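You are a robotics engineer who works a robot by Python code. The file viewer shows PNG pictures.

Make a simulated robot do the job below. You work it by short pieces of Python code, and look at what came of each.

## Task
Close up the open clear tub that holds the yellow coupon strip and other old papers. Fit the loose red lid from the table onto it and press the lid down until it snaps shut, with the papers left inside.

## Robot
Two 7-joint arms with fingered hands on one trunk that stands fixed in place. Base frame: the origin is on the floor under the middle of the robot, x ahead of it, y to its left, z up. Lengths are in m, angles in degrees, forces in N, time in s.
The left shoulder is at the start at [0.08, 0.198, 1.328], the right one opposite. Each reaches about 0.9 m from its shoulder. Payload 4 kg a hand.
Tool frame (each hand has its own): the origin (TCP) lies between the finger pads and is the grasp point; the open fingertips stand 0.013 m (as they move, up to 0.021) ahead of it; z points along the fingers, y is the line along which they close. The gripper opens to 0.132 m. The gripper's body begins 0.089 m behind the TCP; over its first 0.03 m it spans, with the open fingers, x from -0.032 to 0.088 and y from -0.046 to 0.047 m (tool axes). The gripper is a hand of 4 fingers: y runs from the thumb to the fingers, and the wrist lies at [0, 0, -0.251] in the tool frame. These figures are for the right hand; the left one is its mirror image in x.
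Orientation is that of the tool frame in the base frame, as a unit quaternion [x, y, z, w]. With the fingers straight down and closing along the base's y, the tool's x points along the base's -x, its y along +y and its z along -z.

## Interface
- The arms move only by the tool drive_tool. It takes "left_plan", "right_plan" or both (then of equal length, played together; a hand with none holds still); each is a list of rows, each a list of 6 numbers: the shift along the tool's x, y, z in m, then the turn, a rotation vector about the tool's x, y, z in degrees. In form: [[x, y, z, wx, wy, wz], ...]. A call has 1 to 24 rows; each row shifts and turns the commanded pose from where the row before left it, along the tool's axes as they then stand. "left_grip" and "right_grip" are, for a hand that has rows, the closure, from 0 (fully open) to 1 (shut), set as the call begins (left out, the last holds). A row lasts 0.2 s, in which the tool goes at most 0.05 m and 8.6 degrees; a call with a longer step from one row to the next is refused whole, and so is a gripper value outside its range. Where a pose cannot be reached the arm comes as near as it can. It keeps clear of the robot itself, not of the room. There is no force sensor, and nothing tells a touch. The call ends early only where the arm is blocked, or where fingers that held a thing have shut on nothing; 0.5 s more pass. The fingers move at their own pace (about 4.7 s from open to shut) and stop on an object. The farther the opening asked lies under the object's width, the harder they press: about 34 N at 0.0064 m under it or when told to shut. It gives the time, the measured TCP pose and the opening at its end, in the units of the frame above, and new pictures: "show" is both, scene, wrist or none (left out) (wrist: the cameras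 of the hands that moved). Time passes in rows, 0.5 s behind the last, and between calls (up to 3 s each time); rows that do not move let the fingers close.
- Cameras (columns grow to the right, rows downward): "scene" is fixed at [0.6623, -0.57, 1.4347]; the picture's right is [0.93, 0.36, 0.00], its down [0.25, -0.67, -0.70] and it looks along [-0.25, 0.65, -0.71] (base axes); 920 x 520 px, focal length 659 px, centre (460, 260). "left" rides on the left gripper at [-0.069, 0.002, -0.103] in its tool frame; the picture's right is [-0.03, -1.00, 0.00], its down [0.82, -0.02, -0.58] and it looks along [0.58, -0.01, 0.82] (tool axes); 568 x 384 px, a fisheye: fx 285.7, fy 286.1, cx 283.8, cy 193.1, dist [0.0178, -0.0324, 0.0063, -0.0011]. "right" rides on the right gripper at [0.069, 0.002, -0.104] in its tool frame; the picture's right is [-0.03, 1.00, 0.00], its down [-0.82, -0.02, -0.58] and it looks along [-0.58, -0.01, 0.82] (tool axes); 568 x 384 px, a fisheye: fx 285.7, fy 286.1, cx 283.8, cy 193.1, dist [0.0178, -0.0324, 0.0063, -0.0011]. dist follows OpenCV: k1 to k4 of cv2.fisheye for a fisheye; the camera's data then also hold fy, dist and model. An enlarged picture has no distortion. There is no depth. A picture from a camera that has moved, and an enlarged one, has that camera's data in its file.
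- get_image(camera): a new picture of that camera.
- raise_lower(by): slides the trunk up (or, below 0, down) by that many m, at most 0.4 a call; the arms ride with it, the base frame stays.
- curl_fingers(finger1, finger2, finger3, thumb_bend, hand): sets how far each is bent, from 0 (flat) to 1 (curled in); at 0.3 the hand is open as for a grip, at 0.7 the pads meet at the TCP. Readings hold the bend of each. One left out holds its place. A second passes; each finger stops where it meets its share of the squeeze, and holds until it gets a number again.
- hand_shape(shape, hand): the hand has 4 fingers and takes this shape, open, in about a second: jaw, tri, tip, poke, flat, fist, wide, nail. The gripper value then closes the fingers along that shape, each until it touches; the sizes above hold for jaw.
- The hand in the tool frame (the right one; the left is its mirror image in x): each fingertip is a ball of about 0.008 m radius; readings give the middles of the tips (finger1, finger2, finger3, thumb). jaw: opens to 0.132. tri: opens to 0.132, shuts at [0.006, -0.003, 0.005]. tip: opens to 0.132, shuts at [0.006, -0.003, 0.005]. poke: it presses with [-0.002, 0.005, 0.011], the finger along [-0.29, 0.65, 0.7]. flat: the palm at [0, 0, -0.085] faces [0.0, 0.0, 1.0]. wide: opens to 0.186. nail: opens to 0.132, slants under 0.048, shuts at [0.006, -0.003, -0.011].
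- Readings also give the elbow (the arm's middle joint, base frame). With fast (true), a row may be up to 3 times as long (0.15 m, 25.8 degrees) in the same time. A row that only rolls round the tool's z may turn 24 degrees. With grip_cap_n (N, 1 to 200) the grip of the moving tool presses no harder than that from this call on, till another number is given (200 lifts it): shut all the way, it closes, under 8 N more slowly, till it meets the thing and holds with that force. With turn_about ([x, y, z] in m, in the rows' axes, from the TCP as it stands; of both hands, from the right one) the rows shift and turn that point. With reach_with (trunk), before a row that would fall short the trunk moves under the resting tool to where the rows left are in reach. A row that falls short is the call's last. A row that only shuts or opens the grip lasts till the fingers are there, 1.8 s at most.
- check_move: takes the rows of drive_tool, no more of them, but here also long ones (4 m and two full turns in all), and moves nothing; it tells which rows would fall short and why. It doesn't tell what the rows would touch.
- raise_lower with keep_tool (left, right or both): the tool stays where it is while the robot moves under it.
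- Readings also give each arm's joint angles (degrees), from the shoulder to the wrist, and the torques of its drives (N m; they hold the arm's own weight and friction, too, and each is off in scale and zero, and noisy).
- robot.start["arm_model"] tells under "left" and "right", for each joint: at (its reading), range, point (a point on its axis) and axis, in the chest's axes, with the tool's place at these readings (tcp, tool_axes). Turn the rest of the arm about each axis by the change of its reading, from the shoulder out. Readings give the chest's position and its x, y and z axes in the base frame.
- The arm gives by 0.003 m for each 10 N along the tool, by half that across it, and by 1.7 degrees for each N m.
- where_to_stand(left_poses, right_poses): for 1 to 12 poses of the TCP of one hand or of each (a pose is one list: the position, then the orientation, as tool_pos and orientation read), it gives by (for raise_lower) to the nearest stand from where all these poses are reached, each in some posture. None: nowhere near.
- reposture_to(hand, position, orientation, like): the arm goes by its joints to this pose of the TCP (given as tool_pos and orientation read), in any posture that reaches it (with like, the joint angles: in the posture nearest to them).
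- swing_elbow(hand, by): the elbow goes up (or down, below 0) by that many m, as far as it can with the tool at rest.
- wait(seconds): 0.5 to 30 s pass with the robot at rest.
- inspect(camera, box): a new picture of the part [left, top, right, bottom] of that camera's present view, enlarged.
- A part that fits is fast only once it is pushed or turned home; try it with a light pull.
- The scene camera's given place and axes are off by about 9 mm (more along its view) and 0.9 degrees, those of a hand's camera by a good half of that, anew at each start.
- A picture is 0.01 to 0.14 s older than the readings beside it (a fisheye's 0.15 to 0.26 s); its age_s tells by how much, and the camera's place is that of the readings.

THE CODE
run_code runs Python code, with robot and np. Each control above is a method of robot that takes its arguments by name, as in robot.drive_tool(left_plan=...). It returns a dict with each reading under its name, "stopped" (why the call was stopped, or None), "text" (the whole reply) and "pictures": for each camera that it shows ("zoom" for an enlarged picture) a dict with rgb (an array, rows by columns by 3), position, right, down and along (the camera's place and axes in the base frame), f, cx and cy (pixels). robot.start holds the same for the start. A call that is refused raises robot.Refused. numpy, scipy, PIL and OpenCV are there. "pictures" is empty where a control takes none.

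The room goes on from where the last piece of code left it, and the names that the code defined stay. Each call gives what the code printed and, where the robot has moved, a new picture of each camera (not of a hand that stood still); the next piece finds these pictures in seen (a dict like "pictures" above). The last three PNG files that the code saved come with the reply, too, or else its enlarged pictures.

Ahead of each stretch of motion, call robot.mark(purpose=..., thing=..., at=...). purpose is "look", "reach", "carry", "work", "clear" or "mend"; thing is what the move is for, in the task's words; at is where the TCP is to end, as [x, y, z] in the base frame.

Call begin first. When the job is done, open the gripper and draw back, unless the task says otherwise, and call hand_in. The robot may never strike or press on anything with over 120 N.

Request:
begin()

```text
The code runs in /workdir/runs/start0.
time_s: 0.0
left_tool_pos: [0.623, 0.1281, 1.0702]
left_orientation: [0.0, 1.0, 0.0, 0.0]
left_gripper_width: 0.1319
left_shape: jaw
left_bend: [0.3, 0.3, 0.3, 0.3]
left_fingertips: [[-0.018, 0.074, 0.0051], [0.0184, 0.0742, 0.0051], [0.0172, -0.0736, 0.0047], [-0.0177, -0.0739, 0.005]]
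left_joint angles: [-7.2, 30.8, 61.6, 22.5, 115.2, 153.5, -147.6]
left_joint torques: [0.54, 18.07, 13.9, 5.62, -0.11, 0.1, -0.09]
left_elbow: [0.3311, 0.1667, 1.2288]
right_tool_pos: [0.3199, -0.2213, 0.9726]
right_orientation: [0.0, 1.0, 0.0, 0.0]
right_gripper_width: 0.1319
right_shape: jaw
right_bend: [0.3, 0.3, 0.3, 0.3]
right_fingertips: [[0.0185, 0.0744, 0.0051], [-0.0186, 0.0743, 0.0046], [-0.0175, -0.0737, 0.0046], [0.0178, -0.0746, 0.0049]]
right_joint angles: [5.7, -63.0, 87.3, 93.8, 105.9, 163.8, 10.1]
right_joint torques: [-0.23, 1.35, 14.47, 7.73, -0.02, 0.03, 0.0]
right_elbow: [0.0335, -0.1925, 1.1125]
trunk travel left (down, up): [-0.737, 0.103]
chest position: [0.0019, 0.0008, 1.3269]
chest axes: [[1.0, -0.0002, -0.002], [0.0002, 1.0, 0.0002], [0.002, -0.0002, 1.0]]
at 0 s; pictures: scene, right, left
```

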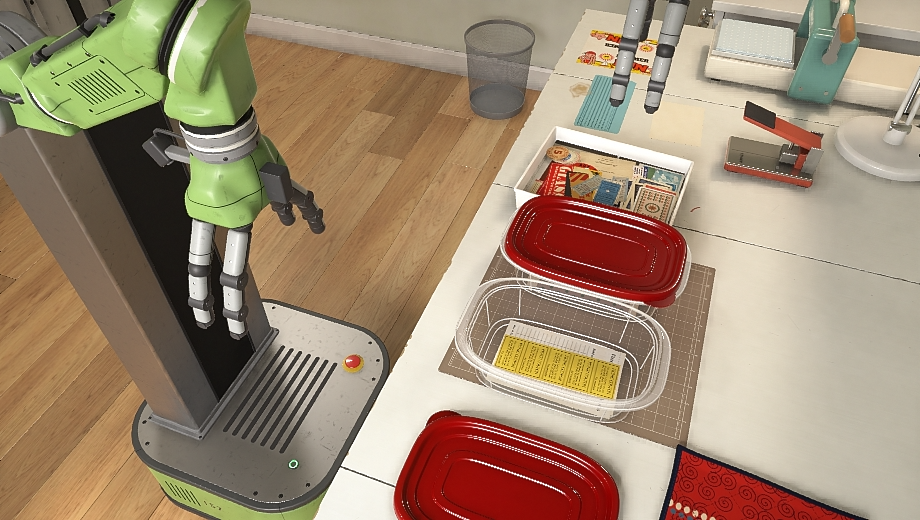

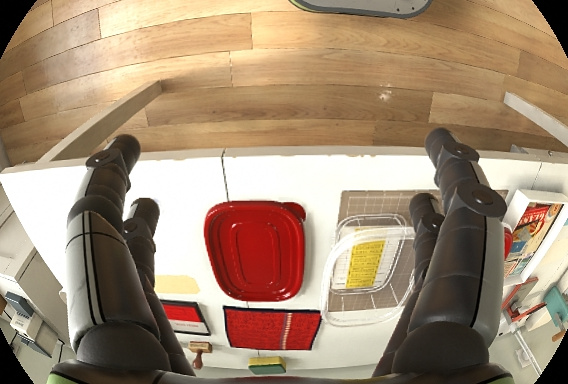

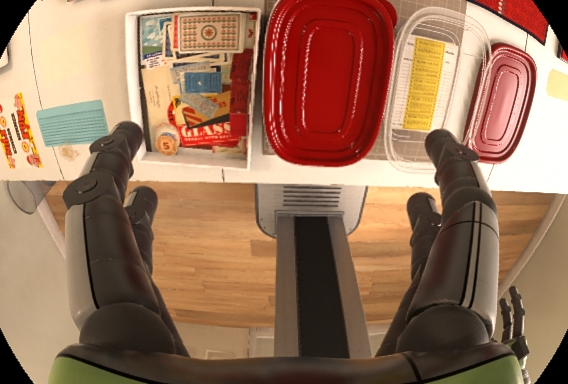

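```python
import numpy as np, cv2, json
from PIL import Image
S=robot.start
print(S.keys())
for c,p in S['pictures'].items():
    print(c,{k:(v if k!='rgb' else v.shape) for k,v in p.items()})
print(S['arm_model'])
r=robot.inspect(camera='scene',box=[420,180,740,440])
print({k:(v if k!='rgb' else v.shape) for k,v in r['pictures']['zoom'].items()})
z1=r['pictures']['zoom']
z2=robot.inspect(camera='scene',box=[370,380,660,520])['pictures']['zoom']
z3=robot.inspect(camera='right',box=[190,170,430,340])['pictures']['zoom']
```

```text
dict_keys(['stopped', 'text', 'time_s', 'left_tool_pos', 'left_orientation', 'left_gripper_width', 'left_shape', 'left_bend', 'left_fingertips', 'left_joint angles', 'left_joint torques', 'left_elbow', 'right_tool_pos', 'right_orientation', 'right_gripper_width', 'right_shape', 'right_bend', 'right_fingertips', 'right_joint angles', 'right_joint torques', 'right_elbow', 'trunk travel left (down, up)', 'chest position', 'chest axes', 'pictures', 'arm_model'])
scene {'position': array([ 0.6623, -0.57  ,  1.4347]), 'right': array([0.9346, 0.3558, 0.    ]), 'down': array([ 0.2543, -0.668 , -0.6994]), 'along': array([-0.2489,  0.6536, -0.7147]), 'f': 658.8, 'cx': 460.0, 'cy': 260.0, 'age_s': 0.045, 'rgb': (520, 920, 3)}
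right {'position': array([ 0.2508, -0.2202,  1.074 ]), 'right': array([2.580e-02, 9.997e-01, 6.000e-04]), 'down': array([ 0.8171, -0.0215,  0.5761]), 'along': array([ 0.5759, -0.0143, -0.8174]), 'f': 285.7, 'cx': 283.8, 'cy': 193.1, 'fy': 286.1, 'dist': array([ 0.0178, -0.0324,  0.0063, -0.0011]), 'model': 'fisheye', 'age_s': 0.209, 'rgb': (384, 568, 3)}
left {'position': array([0.6925, 0.1309, 1.1745]), 'right': array([ 0.0243, -0.9997, -0.    ]), 'down': array([-0.8149, -0.0199,  0.5794]), 'along': array([-0.5792, -0.0141, -0.8151]), 'f': 285.7, 'cx': 283.8, 'cy': 193.1, 'fy': 286.1, 'dist': array([ 0.0178, -0.0324,  0.0063, -0.0011]), 'model': 'fisheye', 'age_s': 0.242, 'rgb': (384, 568, 3)}
{'left': {'at': [-7.18, 30.8, 61.62, 22.54, 115.19, 153.52, -147.63], 'range': [[-107.0, 107.0], [-66.0, 124.0], [-26.0, 95.0], [2.0, 147.0], [-164.0, 164.0], [-164.0, 164.0], [-172.0, 172.0]], 'point': [[0.0772, 0.1979, 0.1003], [0.0774, 0.1978, 0.0002], [0.163, 0.1871, -0.1438], [0.3279, 0.1663, -0.1004], [0.4307, 0.1533, -0.0917], [0.6172, 0.1298, -0.0037], [0.6174, 0.1298, -0.0737]], 'axis': [[-0.002, 0.0002, 1.0], [-0.1251, -0.9921, 0.0], [-0.1251, -0.9921, 0.0], [-0.1251, -0.9921, 0.0], [-0.8986, 0.1133, -0.4238], [-0.7329, 0.4639, 0.4977], [-0.0031, 0.0004, 1.0]], 'slides': [False, False, False, False, False, False, False], 'tcp': [0.618, 0.1297, -0.2551], 'tool_axes': [[-1.0, 0.0001, -0.0031], [0.0001, 1.0, -0.0004], [0.0031, -0.0004, -1.0]]}, 'right': {'at': [5.72, -62.97, 87.26, 93.82, 105.85, 163.85, 10.15], 'range': [[-107.0, 107.0], [-66.0, 124.0], [-26.0, 95.0], [2.0, 147.0], [-164.0, 164.0], [-164.0, 164.0], [-172.0, 172.0]], 'point': [[0.0772, -0.1972, 0.1004], [0.0774, -0.1972, 0.0003], [-0.0713, -0.1823, -0.0763], [0.0304, -0.1925, -0.2143], [0.1329, -0.2028, -0.1999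], [0.3148, -0.221, -0.1018], [0.3151, -0.221, -0.1718]], 'axis': [[0.002, -0.0002, -1.0], [-0.0996, -0.995, 0.0], [-0.0996, -0.995, 0.0], [-0.0996, -0.995, 0.0], [0.8767, -0.0877, 0.4729], [0.854, 0.1522, -0.4974], [0.0032, -0.0001, -1.0]], 'slides': [False, False, False, False, False, False, False], 'tcp': [0.3156, -0.221, -0.3531], 'tool_axes': [[-1.0, 0.0003, -0.0032], [0.0003, 1.0, -0.0001], [0.0032, -0.0001, -1.0]]}}
{'position': array([ 0.6623, -0.57  ,  1.4347]), 'right': array([0.9346, 0.3558, 0.    ]), 'down': array([ 0.2543, -0.668 , -0.6994]), 'along': array([-0.2489,  0.6536, -0.7147]), 'f': 1317.6, 'cx': 220.0, 'cy': 160.0, 'age_s': 0.045, 'rgb': (520, 920, 3)}
at 0 s; pictures: 002_zoom.png, 003_zoom.png, 004_zoom.png
```

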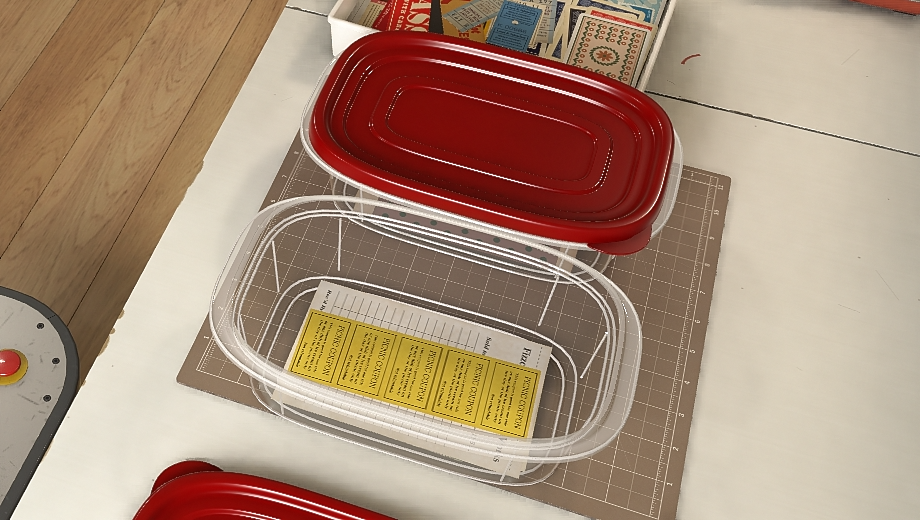

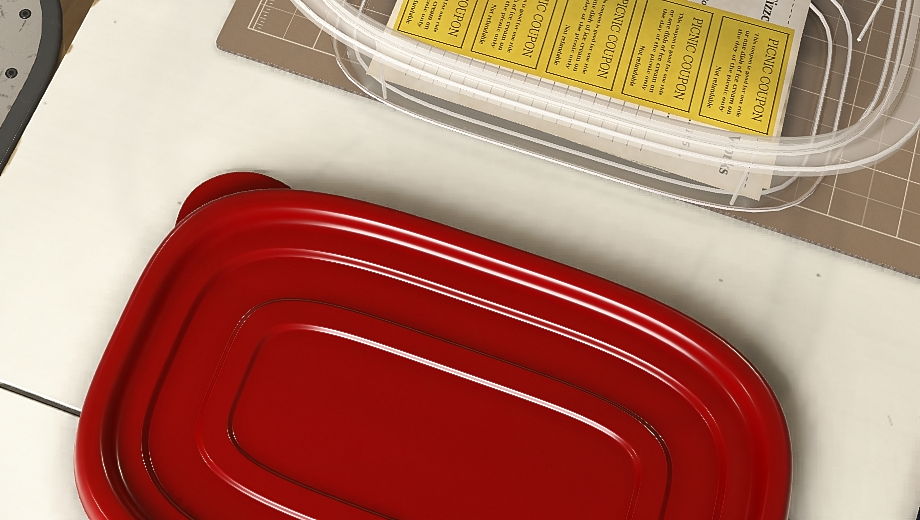

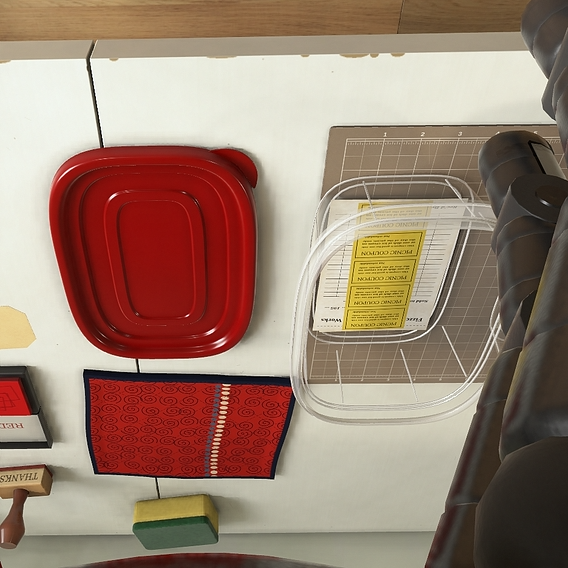

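```python
for z in (z2,z3): print({k:(v if k!='rgb' else v.shape) for k,v in z.items()})
z4=robot.inspect(camera='left',box=[370,0,560,190])['pictures']['zoom']
z5=robot.inspect(camera='left',box=[235,0,425,190])['pictures']['zoom']
z6=robot.inspect(camera='right',box=[195,190,315,310])['pictures']['zoom']
for z in (z4,z5,z6): print({k:(v if k!='rgb' else v.shape) for k,v in z.items()})
```

```text
{'position': array([ 0.6623, -0.57  ,  1.4347]), 'right': array([0.9346, 0.3558, 0.    ]), 'down': array([ 0.2543, -0.668 , -0.6994]), 'along': array([-0.2489,  0.6536, -0.7147]), 'f': 2090.0, 'cx': 285.5, 'cy': -304.8, 'age_s': 0.045, 'rgb': (520, 920, 3)}
{'position': array([ 0.2508, -0.2202,  1.074 ]), 'right': array([2.580e-02, 9.997e-01, 6.000e-04]), 'down': array([ 0.8171, -0.0215,  0.5761]), 'along': array([ 0.5759, -0.0143, -0.8174]), 'f': 568.6, 'cx': 212.9, 'cy': 130.9, 'age_s': 0.209, 'rgb': (568, 568, 3)}
{'position': array([0.6925, 0.1309, 1.1745]), 'right': array([ 0.0243, -0.9997, -0.    ]), 'down': array([-0.8149, -0.0199,  0.5794]), 'along': array([-0.5792, -0.0141, -0.8151]), 'f': 266.2, 'cx': -3.1, 'cy': 570.7, 'age_s': 0.242, 'rgb': (568, 568, 3)}
{'position': array([0.6925, 0.1309, 1.1745]), 'right': array([ 0.0243, -0.9997, -0.    ]), 'down': array([-0.8149, -0.0199,  0.5794]), 'along': array([-0.5792, -0.0141, -0.8151]), 'f': 641.6, 'cx': 138.9, 'cy': 574.8, 'age_s': 0.242, 'rgb': (568, 568, 3)}
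{'position': array([ 0.2508, -0.2202,  1.074 ]), 'right': array([2.580e-02, 9.997e-01, 6.000e-04]), 'down': array([ 0.8171, -0.0215,  0.5761]), 'along': array([ 0.5759, -0.0143, -0.8174]), 'f': 1239.6, 'cx': 423.0, 'cy': 13.5, 'age_s': 0.209, 'rgb': (568, 568, 3)}
at 0 s; pictures: 005_zoom.png, 006_zoom.png, 007_zoom.png
```

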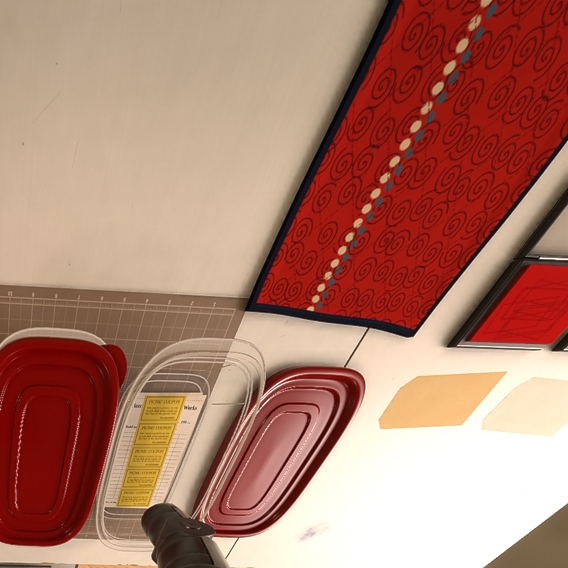

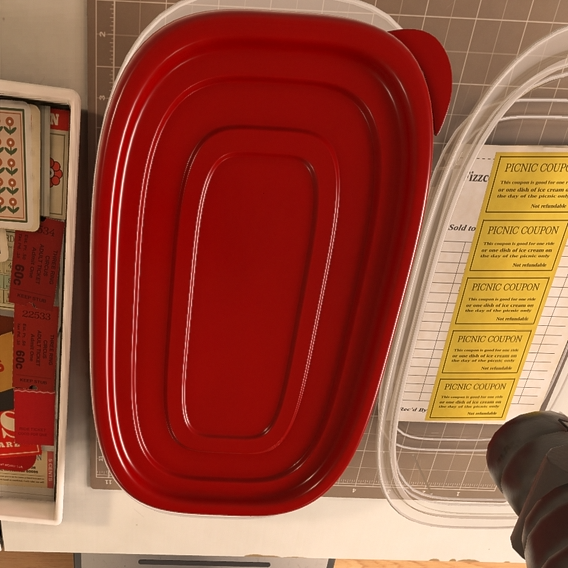

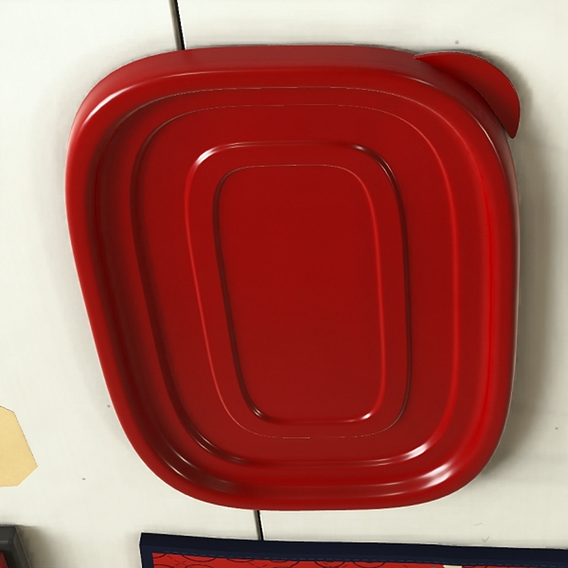

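```python
from scipy.spatial.transform import Rotation as Rot
def ray(p,u,v):
    if p.get('model')=='fisheye':
        K=np.array([[p['f'],0,p['cx']],[0,p['fy'],p['cy']],[0,0,1.]])
        x,y=cv2.fisheye.undistortPoints(np.array([[[u,v]]],float),K,np.array(p['dist']))[0,0]
    else:
        x=(u-p['cx'])/p['f'];y=(v-p['cy'])/p['f']
    d=x*np.array(p['right'])+y*np.array(p['down'])+np.array(p['along'])
    return np.array(p['position']),d/np.linalg.norm(d)
def proj(p,P):
    P=np.atleast_2d(P)-np.array(p['position'])
    R=np.array([p['right'],p['down'],p['along']])
    Q=P@R.T
    if p.get('model')=='fisheye':
        r=np.hypot(Q[:,0],Q[:,1]);th=np.arctan2(r,Q[:,2]);k=p['dist']
        td=th*(1+k[0]*th**2+k[1]*th**4+k[2]*th**6+k[3]*th**8)
        return np.c_[p['cx']+p['f']*td*Q[:,0]/np.maximum(r,1e-9),p['cy']+p['fy']*td*Q[:,1]/np.maximum(r,1e-9)]
    return np.c_[p['cx']+p['f']*Q[:,0]/Q[:,2],p['cy']+p['f']*Q[:,1]/Q[:,2]]
def tri(*obs):
    A=np.zeros((3,3));b=np.zeros(3);rs=[]
    for p,u,v in obs:
        o,d=ray(p,u,v);M=np.eye(3)-np.outer(d,d);A+=M;b+=M@o;rs.append((o,d))
    X=np.linalg.solve(A,b)
    return X.round(4),[round(float(np.linalg.norm(np.cross(X-o,d))),4) for o,d in rs]
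def onz(p,u,v,z):
    o,d=ray(p,u,v);return o+d*(z-o[2])/d[2]
print('mat',tri((z1,176,381),(z3,329,126)))
print('c xmax ymax',tri((z1,543,371),(z3,404,329),(z5,495,152)))
print('c xmin ymax',tri((z1,312,309),(z3,432,200),(z5,428,420)))
print('c xmin ymin',tri((z1,290,372),(z3,359,201),(z5,505,424)))
print('c xmax ymin',tri((z1,530,438),(z3,342,329)))
print('mat far',tri((z1,731,177),(z4,0,283)))
print('mat xmin ymax', tri((z5,90,487),(z1,306,115)))
sc=S['pictures']['scene']
print('cloth corner',tri((sc,678,444),(z3,294,377),(z4,245,310)))
print('crack edge',tri((sc,341,467),(z3,89,58)))
def ortho(p,z,x0,x1,y0,y1,res=0.0005):
    xs=np.arange(x1,x0,-res);ys=np.arange(y1,y0,-res)
    X,Y=np.meshgrid(xs,ys,indexing='ij')
    uv=proj(p,np.c_[X.ravel(),Y.ravel(),np.full(X.size,z)]).astype(np.float32)
    return cv2.remap(p['rgb'],uv[:,0].reshape(X.shape),uv[:,1].reshape(X.shape),cv2.INTER_LINEAR)
```

```text
mat (array([ 0.4699, -0.1456,  0.7629]), [0.0029, 0.0029])
c xmax ymax (array([ 0.6816, -0.0606,  0.7676]), [0.0029, 0.0037, 0.0026])
c xmin ymax (array([ 0.5331, -0.066 ,  0.7671]), [0.0026, 0.0026, 0.001])
c xmin ymin (array([ 0.5334, -0.1179,  0.7674]), [0.0034, 0.0036, 0.0011])
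c xmax ymin (array([ 0.6804, -0.1156,  0.771 ]), [0.0039, 0.0039])
mat far (array([0.7699, 0.1296, 0.7888]), [0.0033, 0.0033])
mat xmin ymax (array([0.4536, 0.1636, 0.7126]), [0.0032, 0.0032])
cloth corner (array([ 0.7614, -0.147 ,  0.765 ]), [0.0068, 0.0083, 0.0041])
crack edge (array([ 0.4167, -0.2986,  0.7601]), [0.0031, 0.0031])
at 0 s; pictures: none, as the robot has not moved
```

```python
def grid(im,x0,x1,y0,y1,res=0.0005,step=0.05):
    im=im.copy()
    for x in np.arange(np.ceil(x0/step)*step,x1,step):
        r=int(round((x1-x)/res));cv2.line(im,(0,r),(12,r),(0,0,255),1);cv2.putText(im,'%.2f'%x,(14,r+4),0,0.4,(0,0,255),1)
        for y in np.arange(np.ceil(y0/step)*step,y1,step):
            c=int(round((y1-y)/res));cv2.drawMarker(im,(c,r),(0,200,255),0,7,1)
    for y in np.arange(np.ceil(y0/step)*step,y1,step):
        c=int(round((y1-y)/res));cv2.putText(im,'%.2f'%y,(c-18,12),0,0.4,(0,0,255),1)
    return im
zs=robot.inspect(camera='scene',box=[330,180,760,520])['pictures']['zoom']
B=(0.40,0.85,-0.42,0.16)
for n,p in (('a',zs),('b',z3),('c',z4)):
    Image.fromarray(grid(ortho(p,0.765,*B),*B)).save(n+'.png')
```

```text
at 0 s; pictures: a.png, b.png, c.png
```

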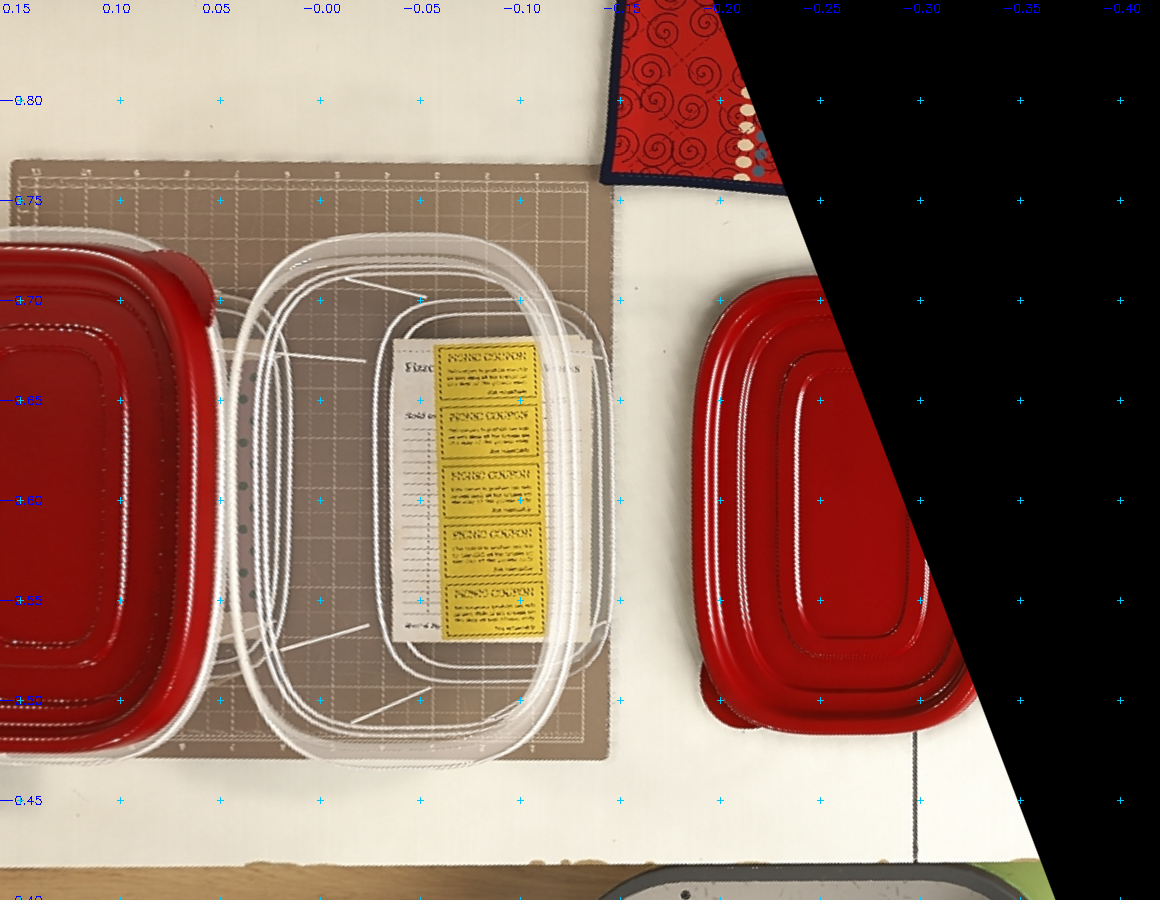

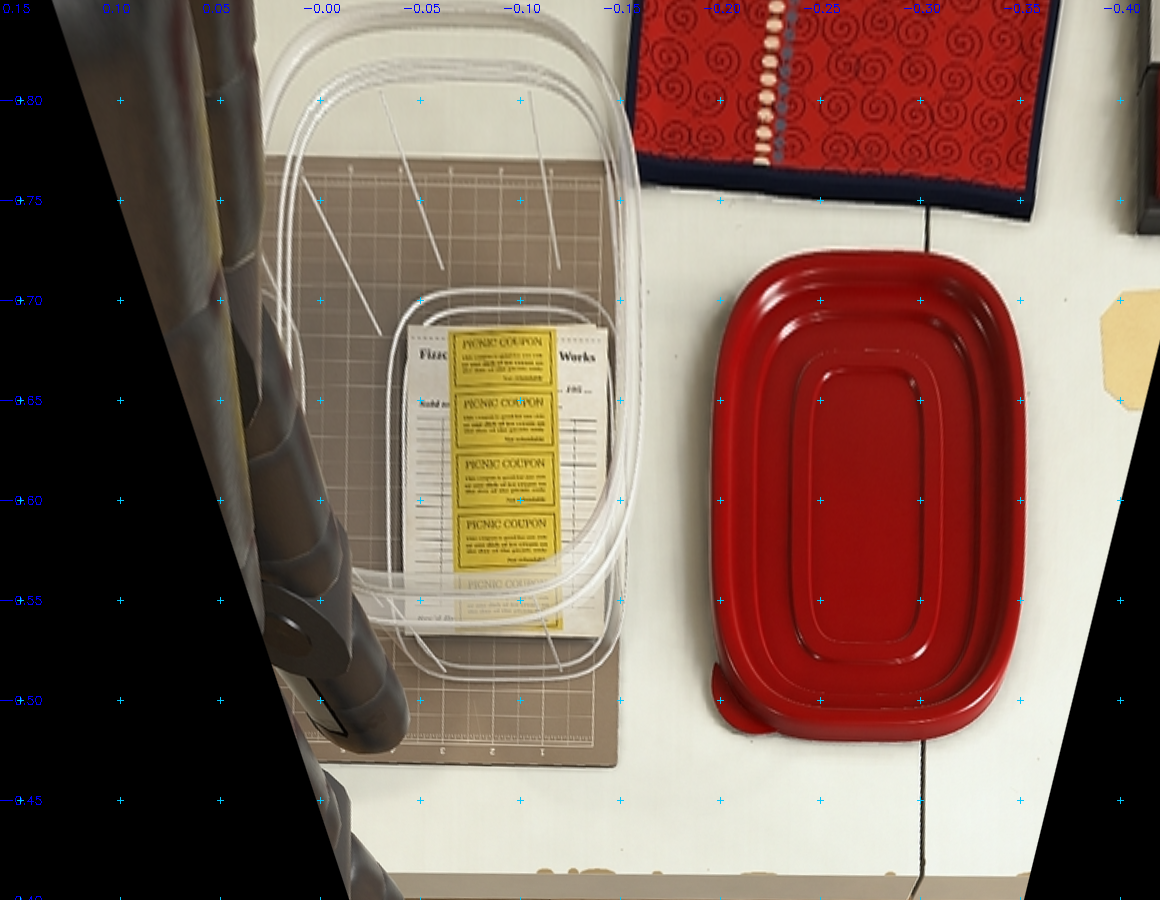

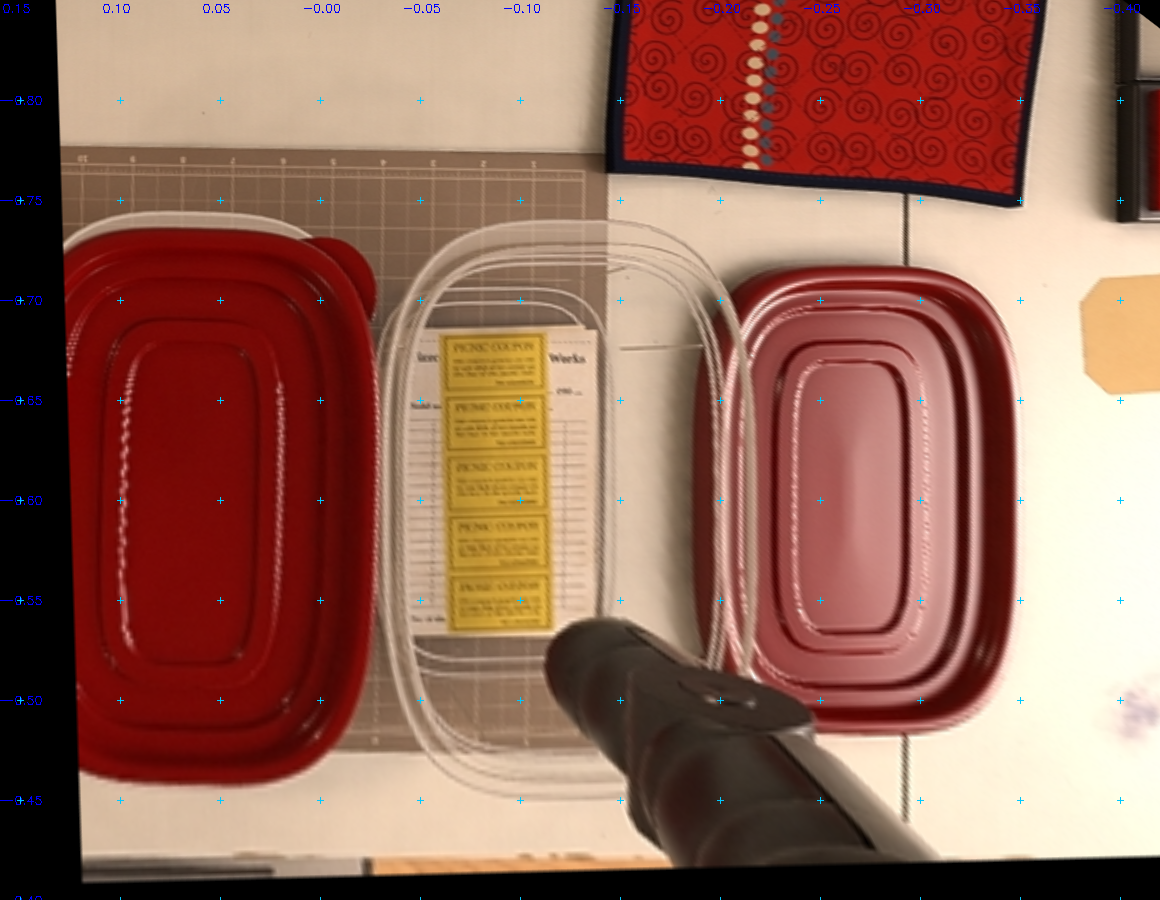

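```python
za=robot.inspect(camera='scene',box=[580,250,733,337])['pictures']['zoom']
zb=robot.inspect(camera='scene',box=[445,235,598,322])['pictures']['zoom']
zc=robot.inspect(camera='left',box=[345,20,505,180])['pictures']['zoom']
```

```text
at 0 s; pictures: 009_zoom.png, 010_zoom.png, 011_zoom.png
```

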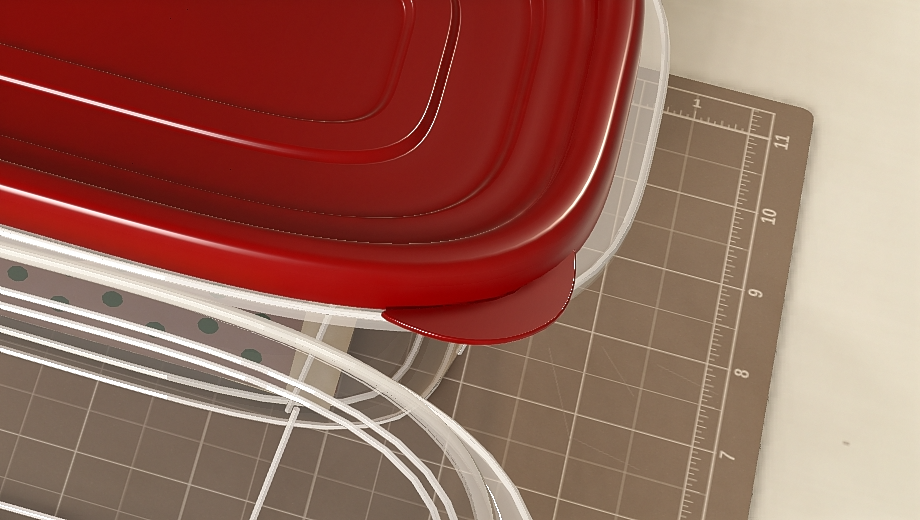

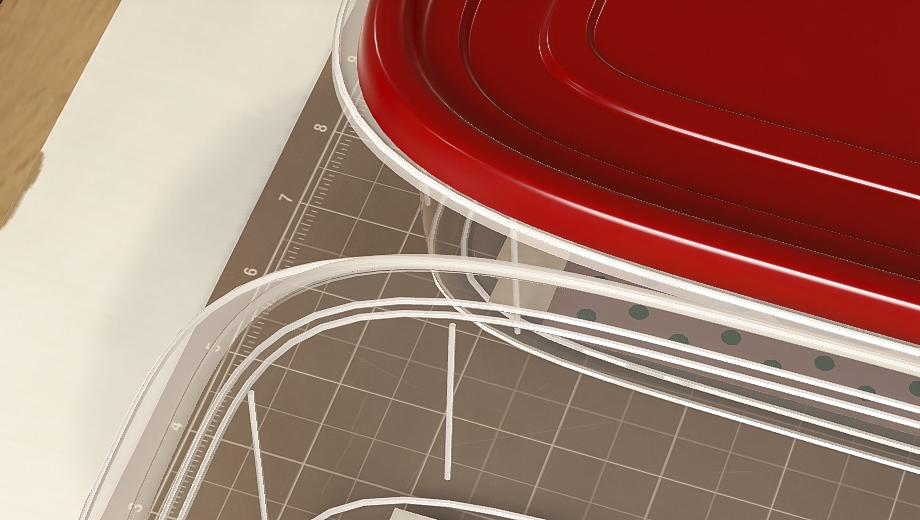

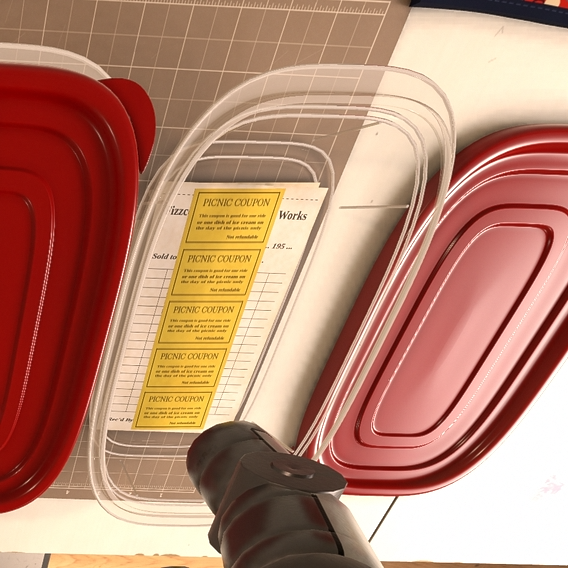

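```python
cur={c:S['pictures'][c] for c in ('scene','left','right')}
def zoomat(cam,P,half=0.03,base=None):
    p=base or cur[cam]
    P=np.array(P);pts=np.array([P+[a*half,b*half,0] for a in(-1,1) for b in(-1,1)])
    uv=proj(p,pts);H,W=p['rgb'].shape[:2]
    c=proj(p,P)[0]
    if not(0<c[0]<W and 0<c[1]<H): return None
    l,t=np.floor(uv.min(0));r,b=np.ceil(uv.max(0))
    box=[int(max(0,l)),int(max(0,t)),int(min(W,r)),int(min(H,b))]
    return robot.inspect(camera=cam,box=box)['pictures']['zoom']
feats={'coupon1':[0.668,-0.087,0.767],'coupon3':[0.607,-0.088,0.767],'matcorner':[0.478,-0.135,0.765],'matfar':[0.762,-0.06,0.765],'matfar2':[0.762,0.0,0.765],
'chips':[0.418,-0.125,0.763],'crack':[0.42,-0.29,0.763],'cloth':[0.775,-0.21,0.766],'yel':[0.68,-0.40,0.763],'chips2':[0.418,0.02,0.763],'matfar3':[0.762,0.14,0.765],'matnear':[0.478,0.0,0.765]}
pat={}
rows=[]
for n,P in feats.items():
    row=[]
    for cam in cur:
        try: z=zoomat(cam,P)
        except Exception as e: print(n,cam,e); z=None
        if z is None: im=np.zeros((240,240,3),np.uint8)
        else:
            im=ortho(z,P[2],P[0]-0.03+1e-6,P[0]+0.03,P[1]-0.03+1e-6,P[1]+0.03,0.00025);pat[n,cam]=(z,im)
        im=im.copy();cv2.putText(im,n+' '+cam,(2,12),0,0.4,(0,0,255),1)
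        row.append(im)
    rows.append(np.vstack(row))
Image.fromarray(np.hstack(rows[:6])).save('a.png');Image.fromarray(np.hstack(rows[6:])).save('b.png')
```

```text
at 0 s; pictures: a.png, b.png
```

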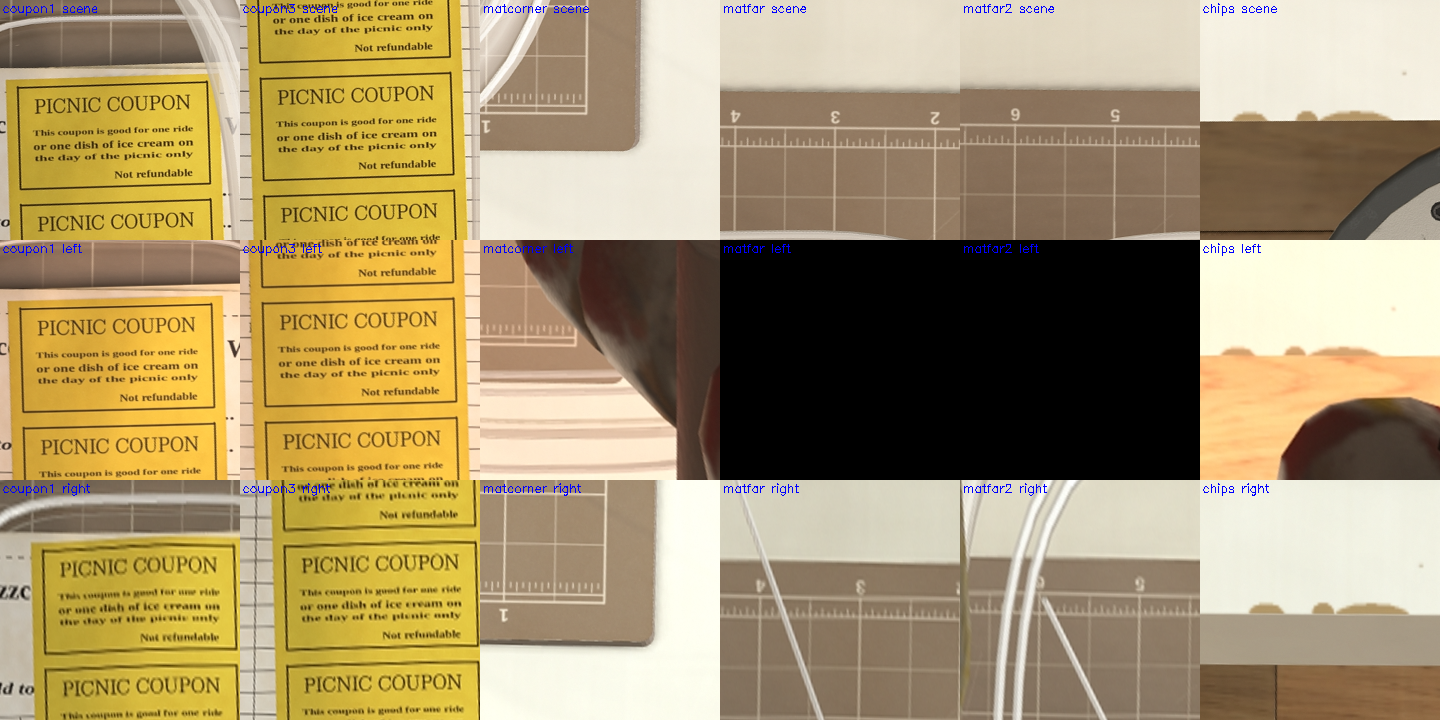

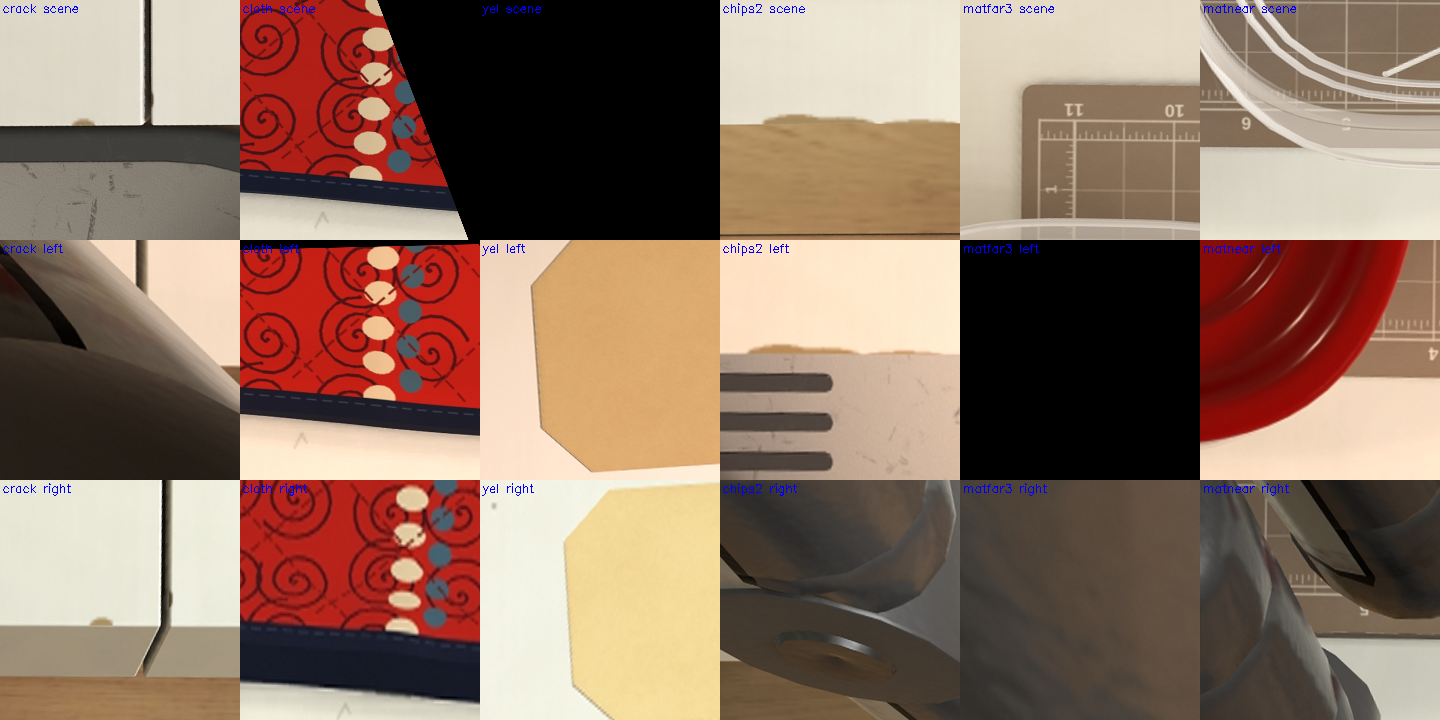

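```python
def toolR(r,h): return Rot.from_quat(r[h+'_orientation']).as_matrix()
def tips(r,h): return np.array(r[h+'_tool_pos'])+np.array(r[h+'_fingertips'])@toolR(r,h).T
def tipviews(r,hands=('right','left'),cam='scene',base=None,half=0.025):
    out=[];info=[]
    p=base or cur[cam]
    for h in hands:
        for i,T in enumerate(tips(r,h)):
            c=proj(p,T)[0];d=np.linalg.norm(T-p['position']);hw=p['f']*half/d
            H,W=p['rgb'].shape[:2]
            if not(0<c[0]<W and 0<c[1]<H): out.append(np.zeros((300,300,3),np.uint8));info.append(None);continue
            z=robot.inspect(camera=cam,box=[int(max(0,c[0]-hw)),int(max(0,c[1]-hw)),int(min(W,c[0]+hw)),int(min(H,c[1]+hw))])['pictures']['zoom']
            # virtual camera looking at the tip
            al=(T-z['position'])/d;rt=np.array(z['right']);rt=rt-al*(rt@al);rt/=np.linalg.norm(rt);dn=np.cross(al,rt)
            g=(np.arange(300)-150)*half/150
            U,V=np.meshgrid(g,g)
            P=T+U.ravel()[:,None]*rt+V.ravel()[:,None]*dn
            uv=proj(z,P).astype(np.float32)
            im=cv2.remap(z['rgb'],uv[:,0].reshape(300,300),uv[:,1].reshape(300,300),cv2.INTER_LINEAR)
            cv2.circle(im,(150,150),int(0.008/half*150),(0,255,255),1);cv2.drawMarker(im,(150,150),(0,255,255),0,8,1)
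            cv2.putText(im,f'{h}{i}',(2,12),0,0.4,(0,0,255),1)
            out.append(im);info.append((T,rt,dn,half/150))
    return out,info
o,tinfo=tipviews(S)
Image.fromarray(np.vstack([np.hstack(o[:4]),np.hstack(o[4:])])).save('a.png')
o1,tinfoR=tipviews(S,('right',),'right');o2,tinfoL=tipviews(S,('left',),'left')
Image.fromarray(np.vstack([np.hstack(o1),np.hstack(o2)])).save('b.png')
```

```text
at 0 s; pictures: a.png, b.png
```

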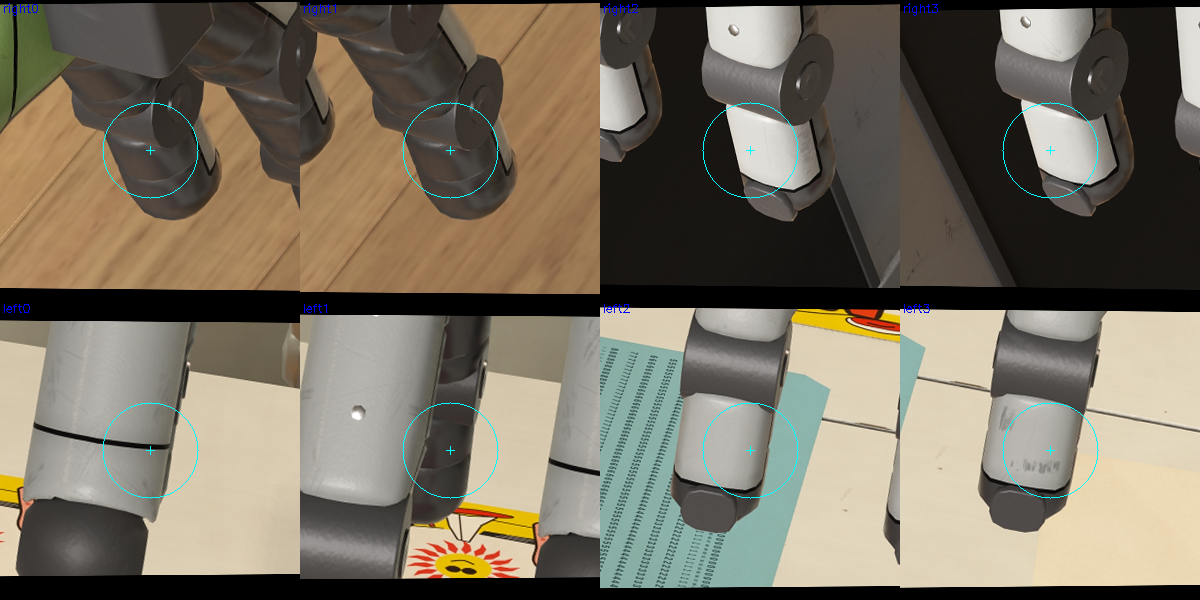

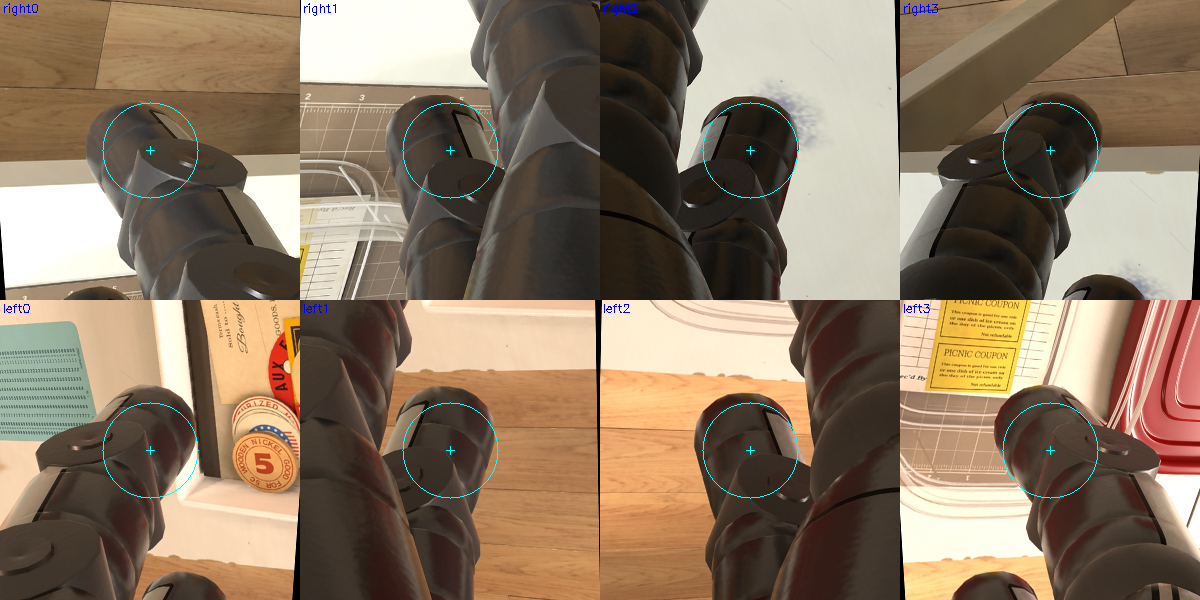

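```python
from scipy.optimize import least_squares
def pp(n,c,r):
    P=feats[n];return np.array([P[0]+0.03-r*0.00025,P[1]+0.03-c*0.00025,P[2]])
raw=[('c1tl','coupon1',None,{'scene':(16,88),'left':(19,71),'right':(43,71)}),
('c1tr','coupon1',None,{'scene':(207,82),'left':(212,64),'right':(234,65)}),
('c3tl','coupon3',None,{'scene':(20,79),'left':(22,63),'right':(44,66)}),
('c3br','coupon3',None,{'scene':(214,175),'left':(218,160),'right':(235,168)}),
('mc','matcorner','mat',{'scene':(107,113),'left':(97,105),'right':(125,123)}),
('m3','matfar','mat',{'scene':(115,117),'right':(140,107)}),
('m5','matfar2','mat',{'scene':(155,115),'right':(180,104)}),
('dot','chips','tab',{'scene':(204,73),'left':(193,69),'right':(221,86)}),
('chip','chips','tab',{'scene':(107,121),'left':(95,115),'right':(123,134)}),
('crk','crack','tab',{'scene':(84,125),'right':(101,145)}),
('hat','cloth','tab',{'scene':(83,213),'left':(62,193),'right':(106,225)}),
('y1','yel','tab',{'left':(51,46),'right':(84,62)}),
('y2','yel','tab',{'left':(61,188),'right':(93,206)}),
('ch2','chips2','tab',{'scene':(42,123),'left':(28,113)}),
('n5','matnear','mat',{'scene':(146,123),'right':(164,132)})]
# observation: (point name, cam, camera dict, unit direction in nominal base axes, sigma rad)
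OBS=[];PT={};PL={};FIX=[]
def unit(v): return v/np.linalg.norm(v)
for n,f,pl,d in raw:
    PL[n]=pl
    for cam,(c,r) in d.items():
        P=pp(f,c,r);PT[n]=P;OBS.append((n,cam,cur[cam],unit(P-cur[cam]['position']),0.001))
# left camera far numerals from the big ortho view
for n,(c,r) in {'m3':(433,162),'m5':(333,161)}.items():
    P=np.array([0.85-r*0.0005,0.16-c*0.0005,0.765]);OBS.append((n,'left',cur['left'],unit(P-cur['left']['position']),0.002))
def addtip(cam,p,inf,c,r,s=0.001):
    T,rt,dn,k=inf;P=T+(c-150)*k*rt+(r-150)*k*dn
    FIX.append((T,cam,p,unit(P-p['position']),s/np.linalg.norm(P-p['position'])))
for i,cr in {0:(172,170),1:(168,170),2:(187,170),3:(186,165),6:(116,183),7:(126,183)}.items(): addtip('scene',cur['scene'],tinfo[i],*cr,s=0.0015)
for i,cr in enumerate([(135,147),(137,143),(149,143),(153,141)]): addtip('right',cur['right'],tinfoR[i],*cr,s=0.0015)
for i,cr in enumerate([(148,134),(146,135),(144,141),(143,134)]): addtip('left',cur['left'],tinfoL[i],*cr,s=0.0015)
CAMS=['scene','left','right']
def Rc(p):
    R=np.array([p['right'],p['down'],p['along']]).T
    u,s,vt=np.linalg.svd(R);return u@vt
def solveBA():
    global CAL,ZT,ZM
    names=list(PT)
    def res(x):
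        cal={c:x[6*i:6*i+6] for i,c in enumerate(CAMS)};zt,zm=x[18:20];P={n:x[20+3*i:23+3*i] for i,n in enumerate(names)}
        dR={c:Rot.from_rotvec(cal[c][3:]).as_matrix() for c in CAMS}
        out=[]
        for X,cam,p,d,s in [(P[o[0]],)+o[1:] for o in OBS]+FIX:
            R=p.setdefault('_R',None)
            if R is None: R=p['_R']=Rc(p)
            o=p['position']+R@cal[cam][:3];dd=R@dR[cam]@R.T@d
            out+=list((unit(X-o)-dd)/s)
        for n in names:
            if PL[n]: out.append((P[n][2]-(zt if PL[n]=='tab' else zm))/0.0003)
        out.append((zm-zt-0.002)/0.001)
        for c in CAMS:
            k=1 if c=='scene' else 0.55
            out+=list(cal[c][:3]/(np.array([0.005,0.005,0.008])*k))+list(cal[c][3:]/(np.radians(0.55)*k))
        return np.array(out)
    x0=np.r_[np.zeros(18),0.762,0.764,np.concatenate([PT[n] for n in names])]
    s=least_squares(res,x0,loss='soft_l1',x_scale=0.001)
    x=s.x;cov=np.linalg.inv(s.jac.T@s.jac);sd=np.sqrt(np.diag(cov))
    CAL={c:x[6*i:6*i+6] for i,c in enumerate(CAMS)};ZT,ZM=x[18:20]
    for i,n in enumerate(names): PT[n]=x[20+3*i:23+3*i]
    for c in CAMS: print(c,(CAL[c][:3]*1000).round(1),np.degrees(CAL[c][3:]).round(2))
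    print('zt,zm',ZT,ZM,sd[18:23],'cost',s.cost,'max',np.abs(s.fun).max())
solveBA()
for n in PT: print(n,PT[n].round(4))
def fix(p,cam):
    q=dict(p);R=Rc(p);q['position']=p['position']+R@CAL[cam][:3];R2=R@Rot.from_rotvec(CAL[cam][3:]).as_matrix()
    q['right'],q['down'],q['along']=R2.T;return q
```

```text
scene [ -0.5  -6.5 -15.7] [-0.35  0.02  0.3 ]
left [ 0.8  2.4 -0.6] [ 0.05 -0.01  0.  ]
right [ 0.5  1.9 -2.2] [ 0.27  0.34 -0.11]
zt,zm 0.7608905423695641 0.7629953465214225 [0.00128284 0.00130493 0.00109436 0.00101026 0.00134438] cost 8.552718577946475 max 1.9662022290833245
c1tl [ 0.6792 -0.0632  0.7677]
c1tr [ 0.6808 -0.1114  0.7678]
c3tl [ 0.6198 -0.0649  0.7677]
c3br [ 0.5952 -0.1135  0.7674]
mc [ 0.4787 -0.1323  0.763 ]
m3 [ 0.7684 -0.0592  0.763 ]
m5 [ 0.769  -0.0086  0.763 ]
dot [ 0.4274 -0.1466  0.7609]
chip [ 0.4154 -0.1218  0.7609]
crk [ 0.4151 -0.2836  0.7609]
hat [ 0.7567 -0.2019  0.7609]
y1 [ 0.6973 -0.3883  0.7609]
y2 [ 0.6614 -0.3908  0.7609]
ch2 [0.4161 0.0416 0.7609]
n5 [ 0.4764 -0.0049  0.763 ]
at 0 s; pictures: none, as the robot has not moved
```

```python
ts=robot.inspect(camera='scene',box=[440,185,710,430])['pictures']['zoom']
ts2=robot.inspect(camera='scene',box=[445,270,685,425])['pictures']['zoom']
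tr=robot.inspect(camera='right',box=[312,205,435,335])['pictures']['zoom']
B=(0.46,0.75,-0.19,0.06)
ims=[grid(ortho(fix(p,c),0.825,*B,res=0.0003),*B,res=0.0003) for p,c in ((ts2,'scene'),(tr,'right'),(zc,'left'))]
for n,im in zip('abc',ims): Image.fromarray(im).save(n+'.png')
```

```text
at 0 s; pictures: a.png, b.png, c.png
```

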